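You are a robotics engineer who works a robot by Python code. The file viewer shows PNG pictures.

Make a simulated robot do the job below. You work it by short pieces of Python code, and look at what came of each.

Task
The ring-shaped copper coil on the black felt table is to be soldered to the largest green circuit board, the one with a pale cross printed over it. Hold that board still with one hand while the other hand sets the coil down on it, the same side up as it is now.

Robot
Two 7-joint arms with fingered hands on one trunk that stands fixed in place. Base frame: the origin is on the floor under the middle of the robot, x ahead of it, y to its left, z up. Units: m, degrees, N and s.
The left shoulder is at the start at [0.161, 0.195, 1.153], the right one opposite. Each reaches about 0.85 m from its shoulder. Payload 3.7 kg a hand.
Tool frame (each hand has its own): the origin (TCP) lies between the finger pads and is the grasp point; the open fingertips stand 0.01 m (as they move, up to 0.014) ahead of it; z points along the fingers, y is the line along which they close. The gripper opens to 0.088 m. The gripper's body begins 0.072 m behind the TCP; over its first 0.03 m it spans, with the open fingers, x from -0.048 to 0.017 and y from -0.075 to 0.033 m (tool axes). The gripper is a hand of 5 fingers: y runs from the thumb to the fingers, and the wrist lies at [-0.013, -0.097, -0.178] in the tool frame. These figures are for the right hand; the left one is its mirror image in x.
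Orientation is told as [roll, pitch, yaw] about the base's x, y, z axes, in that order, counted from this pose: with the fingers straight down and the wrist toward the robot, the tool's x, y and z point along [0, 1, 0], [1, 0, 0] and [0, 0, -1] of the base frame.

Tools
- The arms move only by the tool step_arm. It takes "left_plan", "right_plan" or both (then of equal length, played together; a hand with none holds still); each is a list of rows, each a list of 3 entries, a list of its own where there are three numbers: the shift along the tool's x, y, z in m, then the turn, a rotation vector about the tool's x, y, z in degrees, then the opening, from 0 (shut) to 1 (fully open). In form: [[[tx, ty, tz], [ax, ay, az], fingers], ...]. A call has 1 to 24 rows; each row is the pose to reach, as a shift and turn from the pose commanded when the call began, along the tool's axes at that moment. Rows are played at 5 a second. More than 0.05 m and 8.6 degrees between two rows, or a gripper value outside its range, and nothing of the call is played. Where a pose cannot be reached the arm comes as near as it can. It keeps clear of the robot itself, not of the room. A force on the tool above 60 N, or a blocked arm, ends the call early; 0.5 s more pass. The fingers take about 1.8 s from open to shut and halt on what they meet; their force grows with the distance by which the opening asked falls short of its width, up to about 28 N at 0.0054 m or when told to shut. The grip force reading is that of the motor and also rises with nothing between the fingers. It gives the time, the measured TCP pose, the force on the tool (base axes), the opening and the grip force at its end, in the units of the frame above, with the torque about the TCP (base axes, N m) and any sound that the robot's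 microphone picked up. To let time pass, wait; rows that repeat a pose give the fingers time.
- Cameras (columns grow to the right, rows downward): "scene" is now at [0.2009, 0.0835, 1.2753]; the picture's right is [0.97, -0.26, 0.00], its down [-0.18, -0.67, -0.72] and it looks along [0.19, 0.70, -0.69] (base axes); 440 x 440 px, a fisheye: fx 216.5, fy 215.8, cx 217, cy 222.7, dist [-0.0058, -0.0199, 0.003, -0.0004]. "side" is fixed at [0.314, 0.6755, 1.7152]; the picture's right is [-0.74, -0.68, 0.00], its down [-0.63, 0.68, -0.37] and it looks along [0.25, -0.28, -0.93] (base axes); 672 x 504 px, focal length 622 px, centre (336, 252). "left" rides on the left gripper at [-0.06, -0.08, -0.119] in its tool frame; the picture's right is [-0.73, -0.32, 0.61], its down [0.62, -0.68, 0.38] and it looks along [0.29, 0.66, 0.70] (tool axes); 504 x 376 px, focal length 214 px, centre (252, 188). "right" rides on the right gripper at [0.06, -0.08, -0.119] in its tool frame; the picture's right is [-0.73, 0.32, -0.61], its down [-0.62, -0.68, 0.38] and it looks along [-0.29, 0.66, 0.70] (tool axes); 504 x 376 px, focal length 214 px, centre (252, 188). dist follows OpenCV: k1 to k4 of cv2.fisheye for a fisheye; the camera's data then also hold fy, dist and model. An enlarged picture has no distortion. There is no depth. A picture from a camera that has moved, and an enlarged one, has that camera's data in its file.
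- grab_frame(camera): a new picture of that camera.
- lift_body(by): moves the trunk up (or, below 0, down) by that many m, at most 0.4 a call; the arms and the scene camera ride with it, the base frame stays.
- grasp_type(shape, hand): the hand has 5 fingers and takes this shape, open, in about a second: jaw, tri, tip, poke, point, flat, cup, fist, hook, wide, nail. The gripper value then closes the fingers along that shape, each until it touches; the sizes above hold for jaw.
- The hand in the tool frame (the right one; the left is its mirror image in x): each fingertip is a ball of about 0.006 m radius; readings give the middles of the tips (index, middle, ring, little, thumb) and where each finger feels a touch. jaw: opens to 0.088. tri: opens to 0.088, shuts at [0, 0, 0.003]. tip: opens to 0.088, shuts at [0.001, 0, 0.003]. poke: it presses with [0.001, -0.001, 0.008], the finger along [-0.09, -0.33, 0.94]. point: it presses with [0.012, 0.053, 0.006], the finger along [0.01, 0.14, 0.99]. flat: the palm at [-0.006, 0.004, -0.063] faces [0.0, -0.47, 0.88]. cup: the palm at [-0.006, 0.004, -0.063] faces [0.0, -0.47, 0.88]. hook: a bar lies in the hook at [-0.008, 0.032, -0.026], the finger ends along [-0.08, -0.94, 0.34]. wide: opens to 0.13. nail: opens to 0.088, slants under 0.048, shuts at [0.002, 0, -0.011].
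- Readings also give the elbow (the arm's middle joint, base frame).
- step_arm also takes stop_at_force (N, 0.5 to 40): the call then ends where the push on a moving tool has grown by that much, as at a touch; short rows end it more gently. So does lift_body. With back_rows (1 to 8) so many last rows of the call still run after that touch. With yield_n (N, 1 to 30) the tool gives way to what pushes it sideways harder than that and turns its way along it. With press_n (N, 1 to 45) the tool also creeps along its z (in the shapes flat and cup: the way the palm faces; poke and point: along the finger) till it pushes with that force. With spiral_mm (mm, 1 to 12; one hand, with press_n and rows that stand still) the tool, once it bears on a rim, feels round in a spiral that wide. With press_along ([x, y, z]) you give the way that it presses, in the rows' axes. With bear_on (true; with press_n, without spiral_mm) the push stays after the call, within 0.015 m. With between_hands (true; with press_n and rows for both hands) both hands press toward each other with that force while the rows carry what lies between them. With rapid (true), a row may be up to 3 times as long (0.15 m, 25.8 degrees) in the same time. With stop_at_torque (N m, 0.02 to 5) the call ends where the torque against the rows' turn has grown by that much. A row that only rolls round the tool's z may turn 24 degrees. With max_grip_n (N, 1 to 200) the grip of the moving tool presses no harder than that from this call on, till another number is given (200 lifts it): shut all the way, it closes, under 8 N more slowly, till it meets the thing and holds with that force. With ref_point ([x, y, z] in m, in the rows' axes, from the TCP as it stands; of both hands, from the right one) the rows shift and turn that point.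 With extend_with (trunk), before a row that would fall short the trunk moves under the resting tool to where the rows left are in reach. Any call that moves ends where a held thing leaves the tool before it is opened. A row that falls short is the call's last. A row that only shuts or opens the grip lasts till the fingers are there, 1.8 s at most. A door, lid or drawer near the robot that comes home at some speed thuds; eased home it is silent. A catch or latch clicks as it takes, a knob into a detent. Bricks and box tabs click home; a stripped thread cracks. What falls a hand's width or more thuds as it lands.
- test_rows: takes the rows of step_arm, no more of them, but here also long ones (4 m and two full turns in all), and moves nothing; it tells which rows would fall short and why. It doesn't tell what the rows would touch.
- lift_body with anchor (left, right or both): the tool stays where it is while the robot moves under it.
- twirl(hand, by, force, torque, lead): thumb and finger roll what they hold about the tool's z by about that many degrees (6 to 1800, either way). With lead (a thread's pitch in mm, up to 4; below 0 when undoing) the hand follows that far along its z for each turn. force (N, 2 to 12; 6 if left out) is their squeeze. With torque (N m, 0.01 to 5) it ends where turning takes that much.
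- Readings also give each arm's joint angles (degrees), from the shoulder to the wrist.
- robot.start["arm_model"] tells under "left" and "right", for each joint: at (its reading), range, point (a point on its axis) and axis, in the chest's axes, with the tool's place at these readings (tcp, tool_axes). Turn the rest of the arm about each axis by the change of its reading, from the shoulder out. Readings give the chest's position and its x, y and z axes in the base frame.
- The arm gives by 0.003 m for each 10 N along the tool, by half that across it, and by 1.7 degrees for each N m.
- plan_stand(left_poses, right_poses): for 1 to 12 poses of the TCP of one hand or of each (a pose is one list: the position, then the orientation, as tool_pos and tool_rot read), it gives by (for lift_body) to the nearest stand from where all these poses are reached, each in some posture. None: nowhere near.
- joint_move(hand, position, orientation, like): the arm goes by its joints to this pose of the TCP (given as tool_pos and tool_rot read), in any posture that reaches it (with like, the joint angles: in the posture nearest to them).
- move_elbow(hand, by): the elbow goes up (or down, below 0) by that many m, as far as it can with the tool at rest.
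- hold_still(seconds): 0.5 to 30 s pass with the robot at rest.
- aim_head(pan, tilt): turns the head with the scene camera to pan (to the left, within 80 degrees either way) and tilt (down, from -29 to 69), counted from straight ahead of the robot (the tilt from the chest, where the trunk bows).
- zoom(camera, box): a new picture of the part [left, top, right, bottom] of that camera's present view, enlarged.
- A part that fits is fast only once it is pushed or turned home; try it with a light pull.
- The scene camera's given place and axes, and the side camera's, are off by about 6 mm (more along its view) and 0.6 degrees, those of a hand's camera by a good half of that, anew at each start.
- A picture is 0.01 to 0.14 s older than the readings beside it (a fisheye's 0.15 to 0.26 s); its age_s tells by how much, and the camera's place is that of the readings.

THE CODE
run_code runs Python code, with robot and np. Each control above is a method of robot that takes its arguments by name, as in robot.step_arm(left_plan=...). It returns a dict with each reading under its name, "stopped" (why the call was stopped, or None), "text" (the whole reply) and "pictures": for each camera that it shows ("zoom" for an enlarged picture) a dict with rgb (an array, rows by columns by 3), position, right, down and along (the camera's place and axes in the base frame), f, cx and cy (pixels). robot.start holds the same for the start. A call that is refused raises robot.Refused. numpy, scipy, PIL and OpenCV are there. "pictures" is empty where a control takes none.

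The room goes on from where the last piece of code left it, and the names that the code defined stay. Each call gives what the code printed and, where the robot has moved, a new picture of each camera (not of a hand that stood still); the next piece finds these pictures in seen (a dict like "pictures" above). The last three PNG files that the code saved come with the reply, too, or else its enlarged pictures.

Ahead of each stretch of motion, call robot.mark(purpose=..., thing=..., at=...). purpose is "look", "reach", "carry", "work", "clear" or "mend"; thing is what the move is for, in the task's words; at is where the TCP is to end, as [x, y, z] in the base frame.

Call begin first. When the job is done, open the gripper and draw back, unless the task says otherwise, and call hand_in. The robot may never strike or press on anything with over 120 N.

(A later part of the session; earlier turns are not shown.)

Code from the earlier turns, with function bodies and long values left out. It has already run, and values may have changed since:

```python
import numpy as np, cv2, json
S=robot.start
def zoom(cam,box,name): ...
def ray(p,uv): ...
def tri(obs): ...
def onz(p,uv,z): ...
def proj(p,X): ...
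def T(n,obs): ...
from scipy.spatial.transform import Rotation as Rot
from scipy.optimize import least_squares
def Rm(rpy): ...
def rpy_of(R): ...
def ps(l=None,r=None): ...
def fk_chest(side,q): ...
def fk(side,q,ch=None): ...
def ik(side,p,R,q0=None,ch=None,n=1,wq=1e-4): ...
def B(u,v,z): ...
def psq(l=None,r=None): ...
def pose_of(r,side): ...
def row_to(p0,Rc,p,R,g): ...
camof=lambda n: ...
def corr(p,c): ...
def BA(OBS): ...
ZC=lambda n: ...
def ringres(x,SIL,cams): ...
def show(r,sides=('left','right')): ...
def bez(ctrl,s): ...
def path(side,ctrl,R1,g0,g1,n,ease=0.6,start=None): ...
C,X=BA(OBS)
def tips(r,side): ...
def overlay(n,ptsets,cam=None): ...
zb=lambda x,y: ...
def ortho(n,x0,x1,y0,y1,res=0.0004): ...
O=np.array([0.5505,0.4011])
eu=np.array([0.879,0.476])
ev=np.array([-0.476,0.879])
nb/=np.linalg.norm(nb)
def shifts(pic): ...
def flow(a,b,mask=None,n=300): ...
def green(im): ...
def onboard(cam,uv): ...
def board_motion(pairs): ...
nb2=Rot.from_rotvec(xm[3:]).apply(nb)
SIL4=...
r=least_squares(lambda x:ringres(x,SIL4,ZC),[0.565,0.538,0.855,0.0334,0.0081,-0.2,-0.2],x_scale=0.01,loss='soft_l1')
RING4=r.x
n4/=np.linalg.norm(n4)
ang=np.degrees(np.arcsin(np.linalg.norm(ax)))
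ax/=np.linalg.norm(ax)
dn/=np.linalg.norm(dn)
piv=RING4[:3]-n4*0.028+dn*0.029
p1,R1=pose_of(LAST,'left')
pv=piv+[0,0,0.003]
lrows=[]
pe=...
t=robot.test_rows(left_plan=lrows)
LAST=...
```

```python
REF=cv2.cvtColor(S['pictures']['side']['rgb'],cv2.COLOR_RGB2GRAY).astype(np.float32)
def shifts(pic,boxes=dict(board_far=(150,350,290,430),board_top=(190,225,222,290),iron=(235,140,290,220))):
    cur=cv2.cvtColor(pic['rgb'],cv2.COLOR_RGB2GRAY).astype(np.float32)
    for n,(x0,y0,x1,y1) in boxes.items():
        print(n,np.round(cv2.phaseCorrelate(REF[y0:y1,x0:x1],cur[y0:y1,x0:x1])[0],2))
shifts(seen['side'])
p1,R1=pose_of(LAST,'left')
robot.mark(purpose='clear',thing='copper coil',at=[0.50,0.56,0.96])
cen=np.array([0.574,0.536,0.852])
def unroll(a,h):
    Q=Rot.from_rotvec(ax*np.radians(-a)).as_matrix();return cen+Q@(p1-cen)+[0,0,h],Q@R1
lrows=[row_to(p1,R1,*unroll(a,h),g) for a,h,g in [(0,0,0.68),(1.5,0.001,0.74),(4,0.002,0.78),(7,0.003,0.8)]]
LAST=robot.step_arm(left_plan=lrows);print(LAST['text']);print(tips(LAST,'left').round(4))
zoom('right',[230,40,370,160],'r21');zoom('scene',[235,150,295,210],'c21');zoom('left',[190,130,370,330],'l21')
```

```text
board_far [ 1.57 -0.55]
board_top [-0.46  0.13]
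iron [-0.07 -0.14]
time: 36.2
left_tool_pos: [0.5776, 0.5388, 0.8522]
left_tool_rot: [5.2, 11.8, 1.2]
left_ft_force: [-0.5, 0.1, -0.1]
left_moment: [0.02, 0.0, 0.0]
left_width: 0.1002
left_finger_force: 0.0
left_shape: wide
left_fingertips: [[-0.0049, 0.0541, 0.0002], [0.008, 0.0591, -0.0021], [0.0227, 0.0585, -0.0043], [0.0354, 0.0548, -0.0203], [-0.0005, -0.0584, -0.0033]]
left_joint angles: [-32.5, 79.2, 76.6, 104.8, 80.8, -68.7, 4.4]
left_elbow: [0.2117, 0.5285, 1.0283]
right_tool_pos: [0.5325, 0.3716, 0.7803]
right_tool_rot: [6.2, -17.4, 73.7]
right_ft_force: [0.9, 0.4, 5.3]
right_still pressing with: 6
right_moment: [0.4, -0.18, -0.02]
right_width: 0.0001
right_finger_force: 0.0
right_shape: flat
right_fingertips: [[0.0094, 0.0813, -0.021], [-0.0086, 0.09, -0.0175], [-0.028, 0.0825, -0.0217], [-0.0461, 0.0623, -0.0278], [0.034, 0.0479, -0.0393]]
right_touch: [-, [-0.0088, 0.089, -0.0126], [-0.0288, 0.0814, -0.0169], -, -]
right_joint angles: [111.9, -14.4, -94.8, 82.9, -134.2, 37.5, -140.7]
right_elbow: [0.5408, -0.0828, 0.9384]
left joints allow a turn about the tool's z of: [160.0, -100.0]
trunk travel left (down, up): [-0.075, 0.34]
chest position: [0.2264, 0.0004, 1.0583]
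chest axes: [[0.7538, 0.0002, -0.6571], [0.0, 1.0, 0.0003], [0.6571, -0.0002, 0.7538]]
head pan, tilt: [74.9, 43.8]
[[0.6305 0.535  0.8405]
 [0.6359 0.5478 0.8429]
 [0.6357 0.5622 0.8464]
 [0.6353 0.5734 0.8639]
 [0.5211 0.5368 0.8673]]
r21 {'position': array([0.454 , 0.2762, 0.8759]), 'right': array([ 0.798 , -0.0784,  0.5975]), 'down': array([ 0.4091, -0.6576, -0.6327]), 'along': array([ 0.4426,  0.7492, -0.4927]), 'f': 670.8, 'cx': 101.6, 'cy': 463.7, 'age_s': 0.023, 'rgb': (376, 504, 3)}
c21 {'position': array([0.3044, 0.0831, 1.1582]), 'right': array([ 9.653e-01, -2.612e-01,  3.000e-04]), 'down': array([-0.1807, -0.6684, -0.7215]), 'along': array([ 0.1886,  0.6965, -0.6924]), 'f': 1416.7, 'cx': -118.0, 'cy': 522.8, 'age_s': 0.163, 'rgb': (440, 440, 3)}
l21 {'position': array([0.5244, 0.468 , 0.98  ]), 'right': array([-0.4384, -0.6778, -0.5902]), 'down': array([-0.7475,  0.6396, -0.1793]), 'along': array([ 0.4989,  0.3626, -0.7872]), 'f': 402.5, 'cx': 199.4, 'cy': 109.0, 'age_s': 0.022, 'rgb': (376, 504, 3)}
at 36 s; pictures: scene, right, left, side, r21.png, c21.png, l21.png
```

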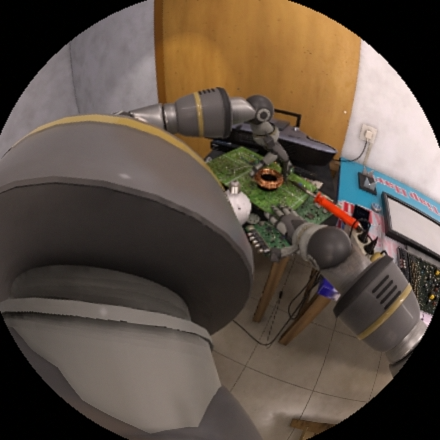

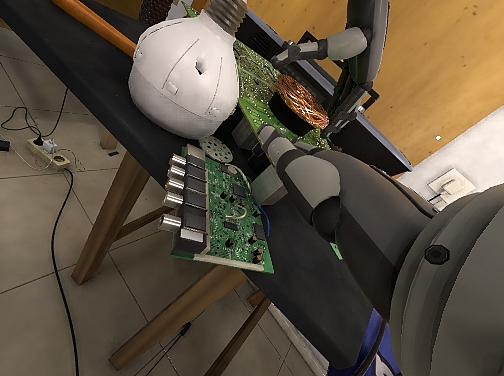

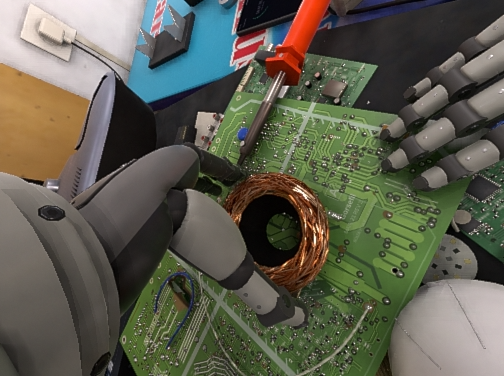

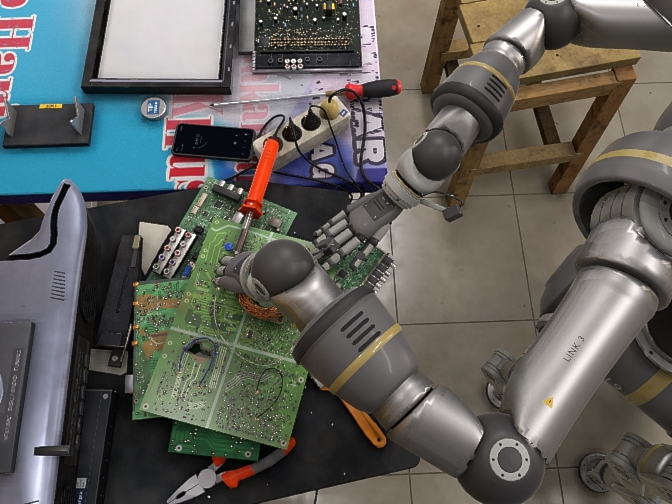

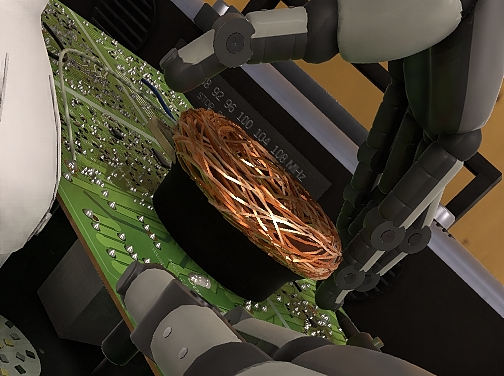

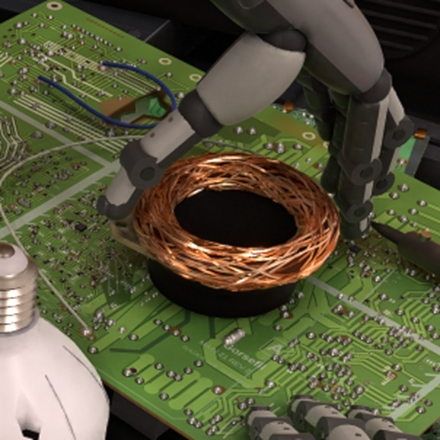

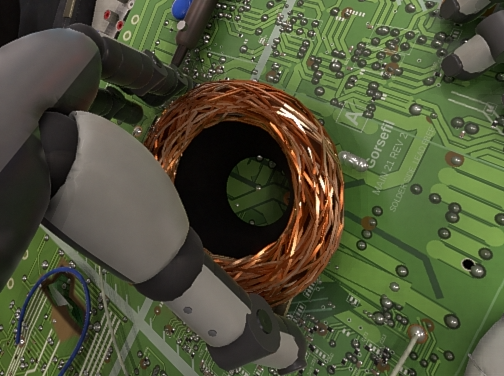

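```python
p1,R1=pose_of(LAST,'left');END=np.array([0.50,0.56,0.99])
lrows,lp=path('left',[p1+[0.012,0,0.04],p1+[0.005,0,0.11],END],Rm([0,0,0]),0.8,1.0,9,ease=0.8)
print([(p-p1).round(4).tolist() for p,_ in lp],[round(x[2],2) for x in lrows])
for i in range(3): lrows[i][2]=0.8
t=robot.test_rows(left_plan=lrows);print(t['text'])
if 'every row is in reach' in t['text']:
    robot.mark(purpose='clear',thing='copper coil',at=list(map(float,END)))
    LAST=robot.step_arm(left_plan=lrows);show(LAST)
    zoom('scene',[235,150,295,210],'c22')
```

```text
max step 0.0275 turn total 12.9
[[0.0022, 0.0, 0.0086], [0.0044, 0.0001, 0.0255], [0.0034, 0.0008, 0.0484], [-0.0034, 0.0027, 0.0738], [-0.0172, 0.0061, 0.0974], [-0.0356, 0.0106, 0.1158], [-0.0544, 0.0153, 0.1279], [-0.0695, 0.0191, 0.1349], [-0.0776, 0.0212, 0.1378]] [0.81, 0.83, 0.85, 0.88, 0.92, 0.95, 0.97, 0.99, 1.0]
every row is in reach
left fingertips at the last pose, as now bent (base frame): [[0.555, 0.555, 0.99], [0.56, 0.569, 0.992], [0.559, 0.583, 0.994], [0.556, 0.596, 1.011], [0.443, 0.559, 0.994]]
t 39.3 stopped None
left {'tool_pos': [0.5003, 0.5607, 0.9907], 'tool_rot': [-0.1, 0.3, 0.2], 'ft_force': [-0.4, -0.9, -0.3], 'moment': [-0.01, 0.03, -0.04], 'width': 0.1299, 'finger_force': 0.1, 'shape': 'wide', 'fingertips': [[-0.0051, 0.0699, -0.0113], [0.0092, 0.0707, -0.012], [0.0233, 0.0721, -0.0135], [0.039, 0.066, -0.0315], [-0.0002, -0.0715, -0.013]], 'joint angles': [-21.6, 67.3, 96.2, 107.0, 92.8, -86.3, -5.4], 'elbow': [0.1514, 0.5129, 1.0006]}
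right {'tool_pos': [0.5304, 0.3733, 0.7795], 'tool_rot': [6.2, -17.7, 73.6], 'ft_force': [0.3, -1.0, 6.2], 'still pressing with': 6, 'moment': [0.47, -0.27, 0.03], 'width': 0.0001, 'finger_force': 0.0, 'shape': 'flat', 'fingertips': [[0.0094, 0.0813, -0.021], [-0.0086, 0.0891, -0.0162], [-0.0273, 0.0817, -0.0195], [-0.0461, 0.0608, -0.0275], [0.034, 0.0479, -0.0393]], 'touch': [None, [-0.008, 0.0886, -0.0133], [-0.0279, 0.0812, -0.0156], None, None], 'joint angles': [112.1, -14.4, -94.8, 83.1, -134.4, 37.4, -140.4], 'elbow': [0.5399, -0.0822, 0.9422]}
{"left joints allow a turn about the tool's z of": [80.0, -80.0], 'trunk travel left (down, up)': [-0.075, 0.34], 'chest position': [0.2275, 0.001, 1.0587], 'chest axes': [[0.7522, 0.0003, -0.659], [0.0, 1.0, 0.0004], [0.659, -0.0003, 0.7522]], 'head pan, tilt': [74.9, 43.8]}
c22 {'position': array([0.3051, 0.083 , 1.1573]), 'right': array([ 9.653e-01, -2.612e-01,  3.000e-04]), 'down': array([-0.1806, -0.6683, -0.7216]), 'along': array([ 0.1887,  0.6965, -0.6923]), 'f': 1416.7, 'cx': -118.0, 'cy': 522.8, 'age_s': 0.183, 'rgb': (440, 440, 3)}
at 39 s; pictures: scene, left, side, c22.png
```

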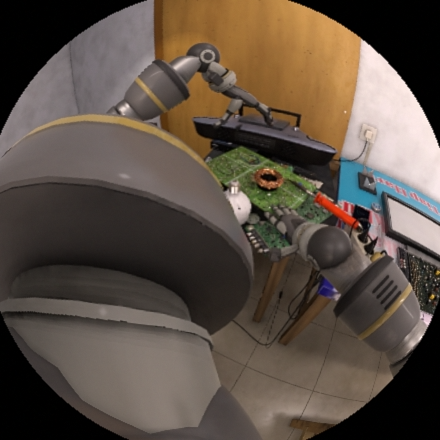

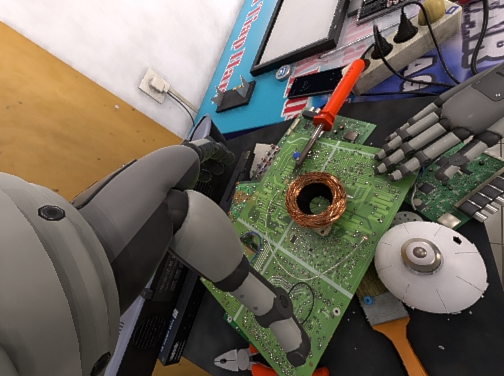

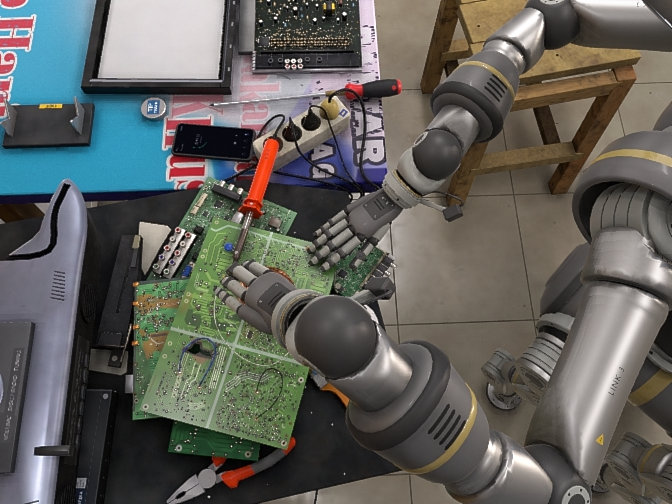

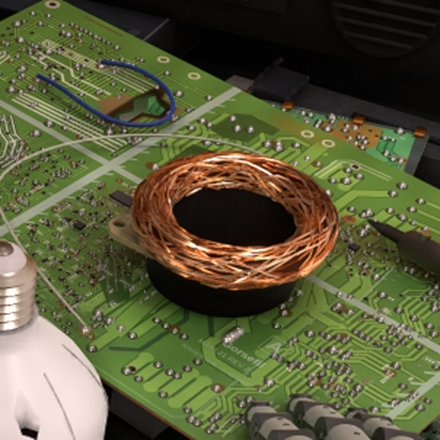

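```python
p1,R1=pose_of(LAST,'right');END=np.array([0.55,0.22,0.865])
rrows=[row_to(p1,R1,p1+[0,0,h],R1,1) for h in (0.002,0.004,0.006,0.008,0.011,0.016)]
_,rp=path('right',[p1+[0,-0.01,0.06],p1+[0.005,-0.07,0.085],END],Rm([0,-12,58]),1,1,8,ease=0.7,start=(p1+[0,0,0.016],R1))
rrows+=[row_to(p1,R1,p,R,1) for p,R in rp]
t=robot.test_rows(right_plan=rrows);print(t['text'])
if 'every row is in reach' in t['text']:
    robot.mark(purpose='clear',thing='largest green circuit board',at=list(map(float,END)))
    LAST=robot.step_arm(right_plan=rrows);print(LAST['text'])
    zoom('scene',[235,150,295,210],'c23');zoom('side',[130,310,330,460],'s23');zoom('left',[230,90,430,290],'l23')
```

```text
max step 0.0301 turn total 19.1
every row is in reach
right fingertips at the last pose, as now bent (base frame): [[0.583, 0.289, 0.902], [0.604, 0.287, 0.898], [0.615, 0.271, 0.901], [0.62, 0.242, 0.905], [0.544, 0.272, 0.913]]
time: 42.5
left_tool_pos: [0.5006, 0.5609, 0.9904]
left_tool_rot: [-0.1, 0.3, 0.2]
left_ft_force: [1.3, -0.1, -0.6]
left_moment: [0.03, 0.03, 0.02]
left_width: 0.1299
left_finger_force: 0.0
left_shape: wide
left_fingertips: [[-0.0051, 0.0699, -0.0113], [0.0092, 0.0707, -0.012], [0.0233, 0.0721, -0.0135], [0.039, 0.066, -0.0315], [-0.0002, -0.0715, -0.013]]
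left_joint angles: [-21.6, 67.3, 96.2, 107.0, 92.8, -86.4, -5.4]
left_elbow: [0.1514, 0.5129, 1.0006]
right_tool_pos: [0.5511, 0.2186, 0.8679]
right_tool_rot: [-0.1, -10.9, 57.9]
right_ft_force: [-0.6, 0.0, -0.2]
right_moment: [-0.01, -0.04, -0.02]
right_width: 0.0001
right_finger_force: 0.1
right_shape: flat
right_fingertips: [[0.0094, 0.0813, -0.021], [-0.0086, 0.0891, -0.0162], [-0.0281, 0.082, -0.0188], [-0.0461, 0.0608, -0.0276], [0.034, 0.0479, -0.0393]]
right_joint angles: [123.4, 4.9, -87.6, 116.0, -136.3, 67.2, -120.6]
right_elbow: [0.5743, -0.1922, 1.001]
right joints allow a turn about the tool's z of: [100.0, -30.0]
trunk travel left (down, up): [-0.075, 0.34]
chest position: [0.2279, 0.0014, 1.0586]
chest axes: [[0.7519, 0.0, -0.6593], [0.0, 1.0, 0.0], [0.6593, 0.0, 0.7519]]
head pan, tilt: [74.9, 43.8]
c23 {'position': array([0.3055, 0.0834, 1.1572]), 'right': array([ 0.9653, -0.2612,  0.    ]), 'down': array([-0.1809, -0.6686, -0.7213]), 'along': array([ 0.1884,  0.6963, -0.6926]), 'f': 1416.7, 'cx': -118.0, 'cy': 522.8, 'age_s': 0.169, 'rgb': (440, 440, 3)}
s23 {'position': array([0.314 , 0.6755, 1.7152]), 'right': array([-0.7377, -0.6751,  0.    ]), 'down': array([-0.6265,  0.6845, -0.3728]), 'along': array([ 0.2517, -0.275 , -0.9279]), 'f': 2088.9, 'cx': 692.2, 'cy': -194.9, 'age_s': 0.1, 'rgb': (504, 672, 3)}
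l23 {'position': array([0.4215, 0.5008, 1.1105]), 'right': array([-0.3235, -0.7281, -0.6043]), 'down': array([-0.684 ,  0.6212, -0.3824]), 'along': array([ 0.6538,  0.2897, -0.699 ]), 'f': 402.5, 'cx': 105.4, 'cy': 184.2, 'age_s': 0.029, 'rgb': (376, 504, 3)}
at 43 s; pictures: scene, right, side, c23.png, s23.png, l23.png
```

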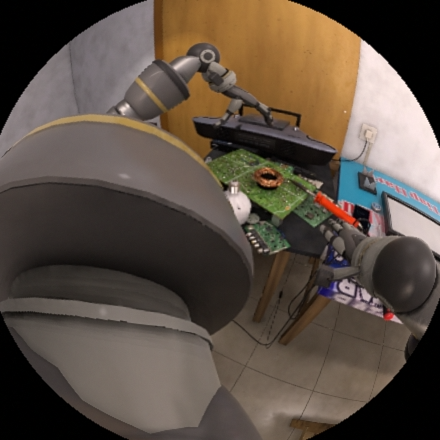

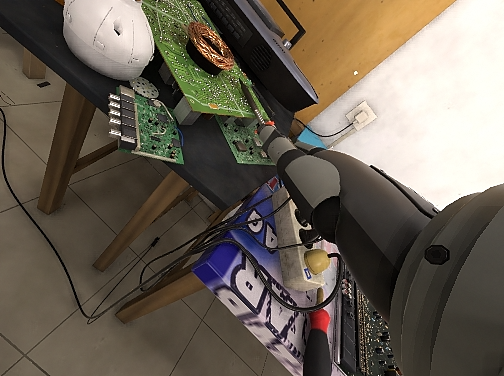

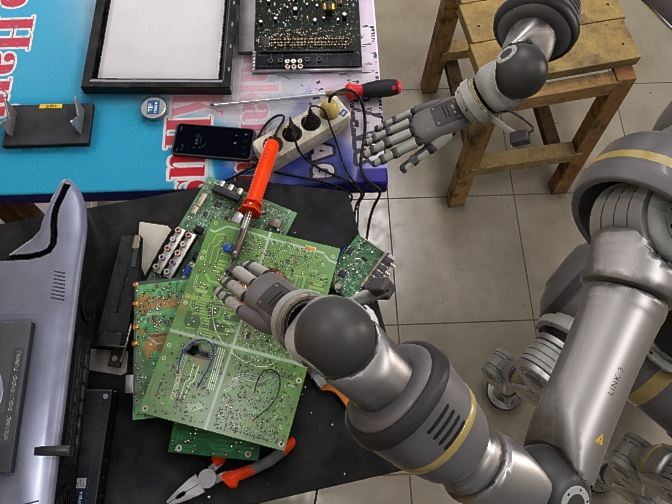

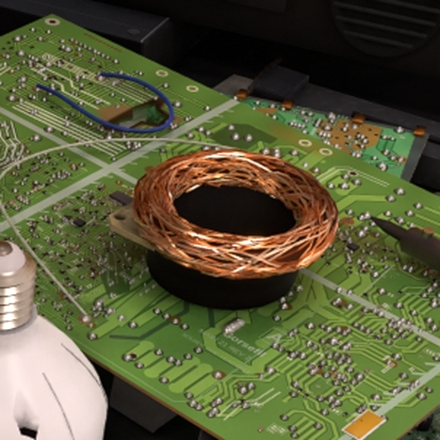

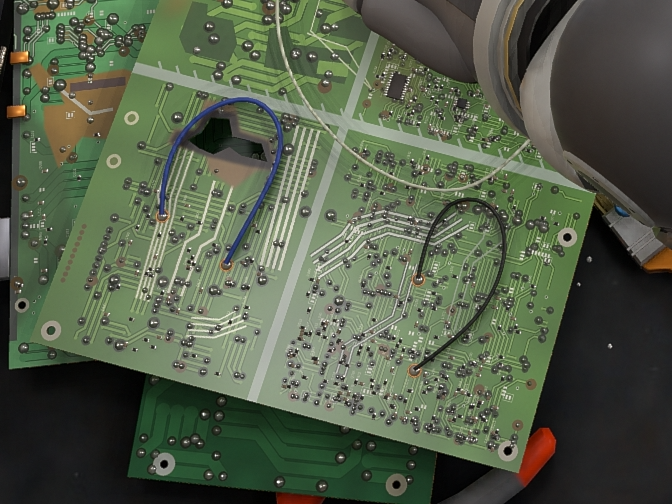

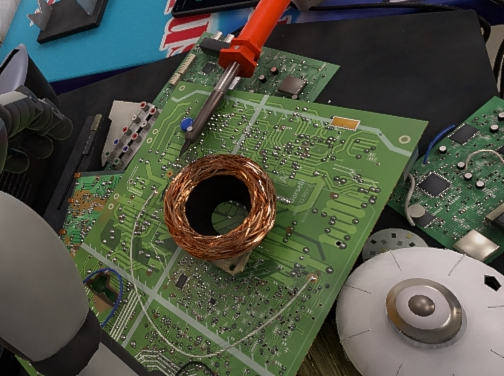

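```python
g=robot.grab_frame(camera='side')['pictures']['side']
shifts(g,dict(board_far=(150,350,290,430),board_top=(260,225,335,262),iron=(235,140,290,220),small=(340,236,392,276),under=(195,180,240,220),pliers=(165,455,260,503),phone=(170,120,250,162)))
print('bulb',onz(ZC('l23'),(422,305),X['bulbtop'][2]).round(3),X['bulbtop'].round(3))
SIL5={'c23':dict(o=[(133,208),(147,177),(180,158),(235,152),(285,163),(322,190),(339,222),(325,255),(290,274),(235,277),(180,263),(145,236)],i=[(174,207),(190,190),(225,184),(265,192),(296,215),(288,232),(250,237),(205,229)]),
'l23':dict(o=[(163,205),(175,175),(200,157),(230,154),(260,166),(277,195),(273,230),(250,254),(215,261),(185,251),(168,230)],i=[(185,205),(198,181),(225,173),(248,186),(254,210),(240,230),(215,236),(193,226)])}
r=least_squares(lambda x:ringres(x,SIL5,ZC),[0.574,0.54,0.85,0.0334,0.0081,0,0],x_scale=0.01,loss='soft_l1')
n5=np.array([r.x[5],r.x[6],1]);n5/=np.linalg.norm(n5)
print(r.x.round(4),'tilt to board',np.degrees(np.arccos(n5@nb)).round(1),'uv',((r.x[:2]-O)@eu).round(3),((r.x[:2]-O)@ev).round(3),'height',(r.x[2]-zb(*r.x[:2])).round(4))
```

```text
board_far [0.24 0.65]
board_top [0.09 0.24]
iron [-0.5  -0.03]
small [-0.06 -0.14]
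under [-0.05  0.2 ]
pliers [-0.02  0.01]
phone [0.02 0.51]
bulb [0.454 0.484 0.884] [0.456 0.488 0.884]
[ 0.575   0.5376  0.8498  0.0337  0.0077 -0.0139 -0.0372] tilt to board 2.5 uv 0.087 0.108 height 0.0291
at 43 s; pictures: none, as the robot has not moved
```

Request:
hand_in()

```text
Handed in.
```

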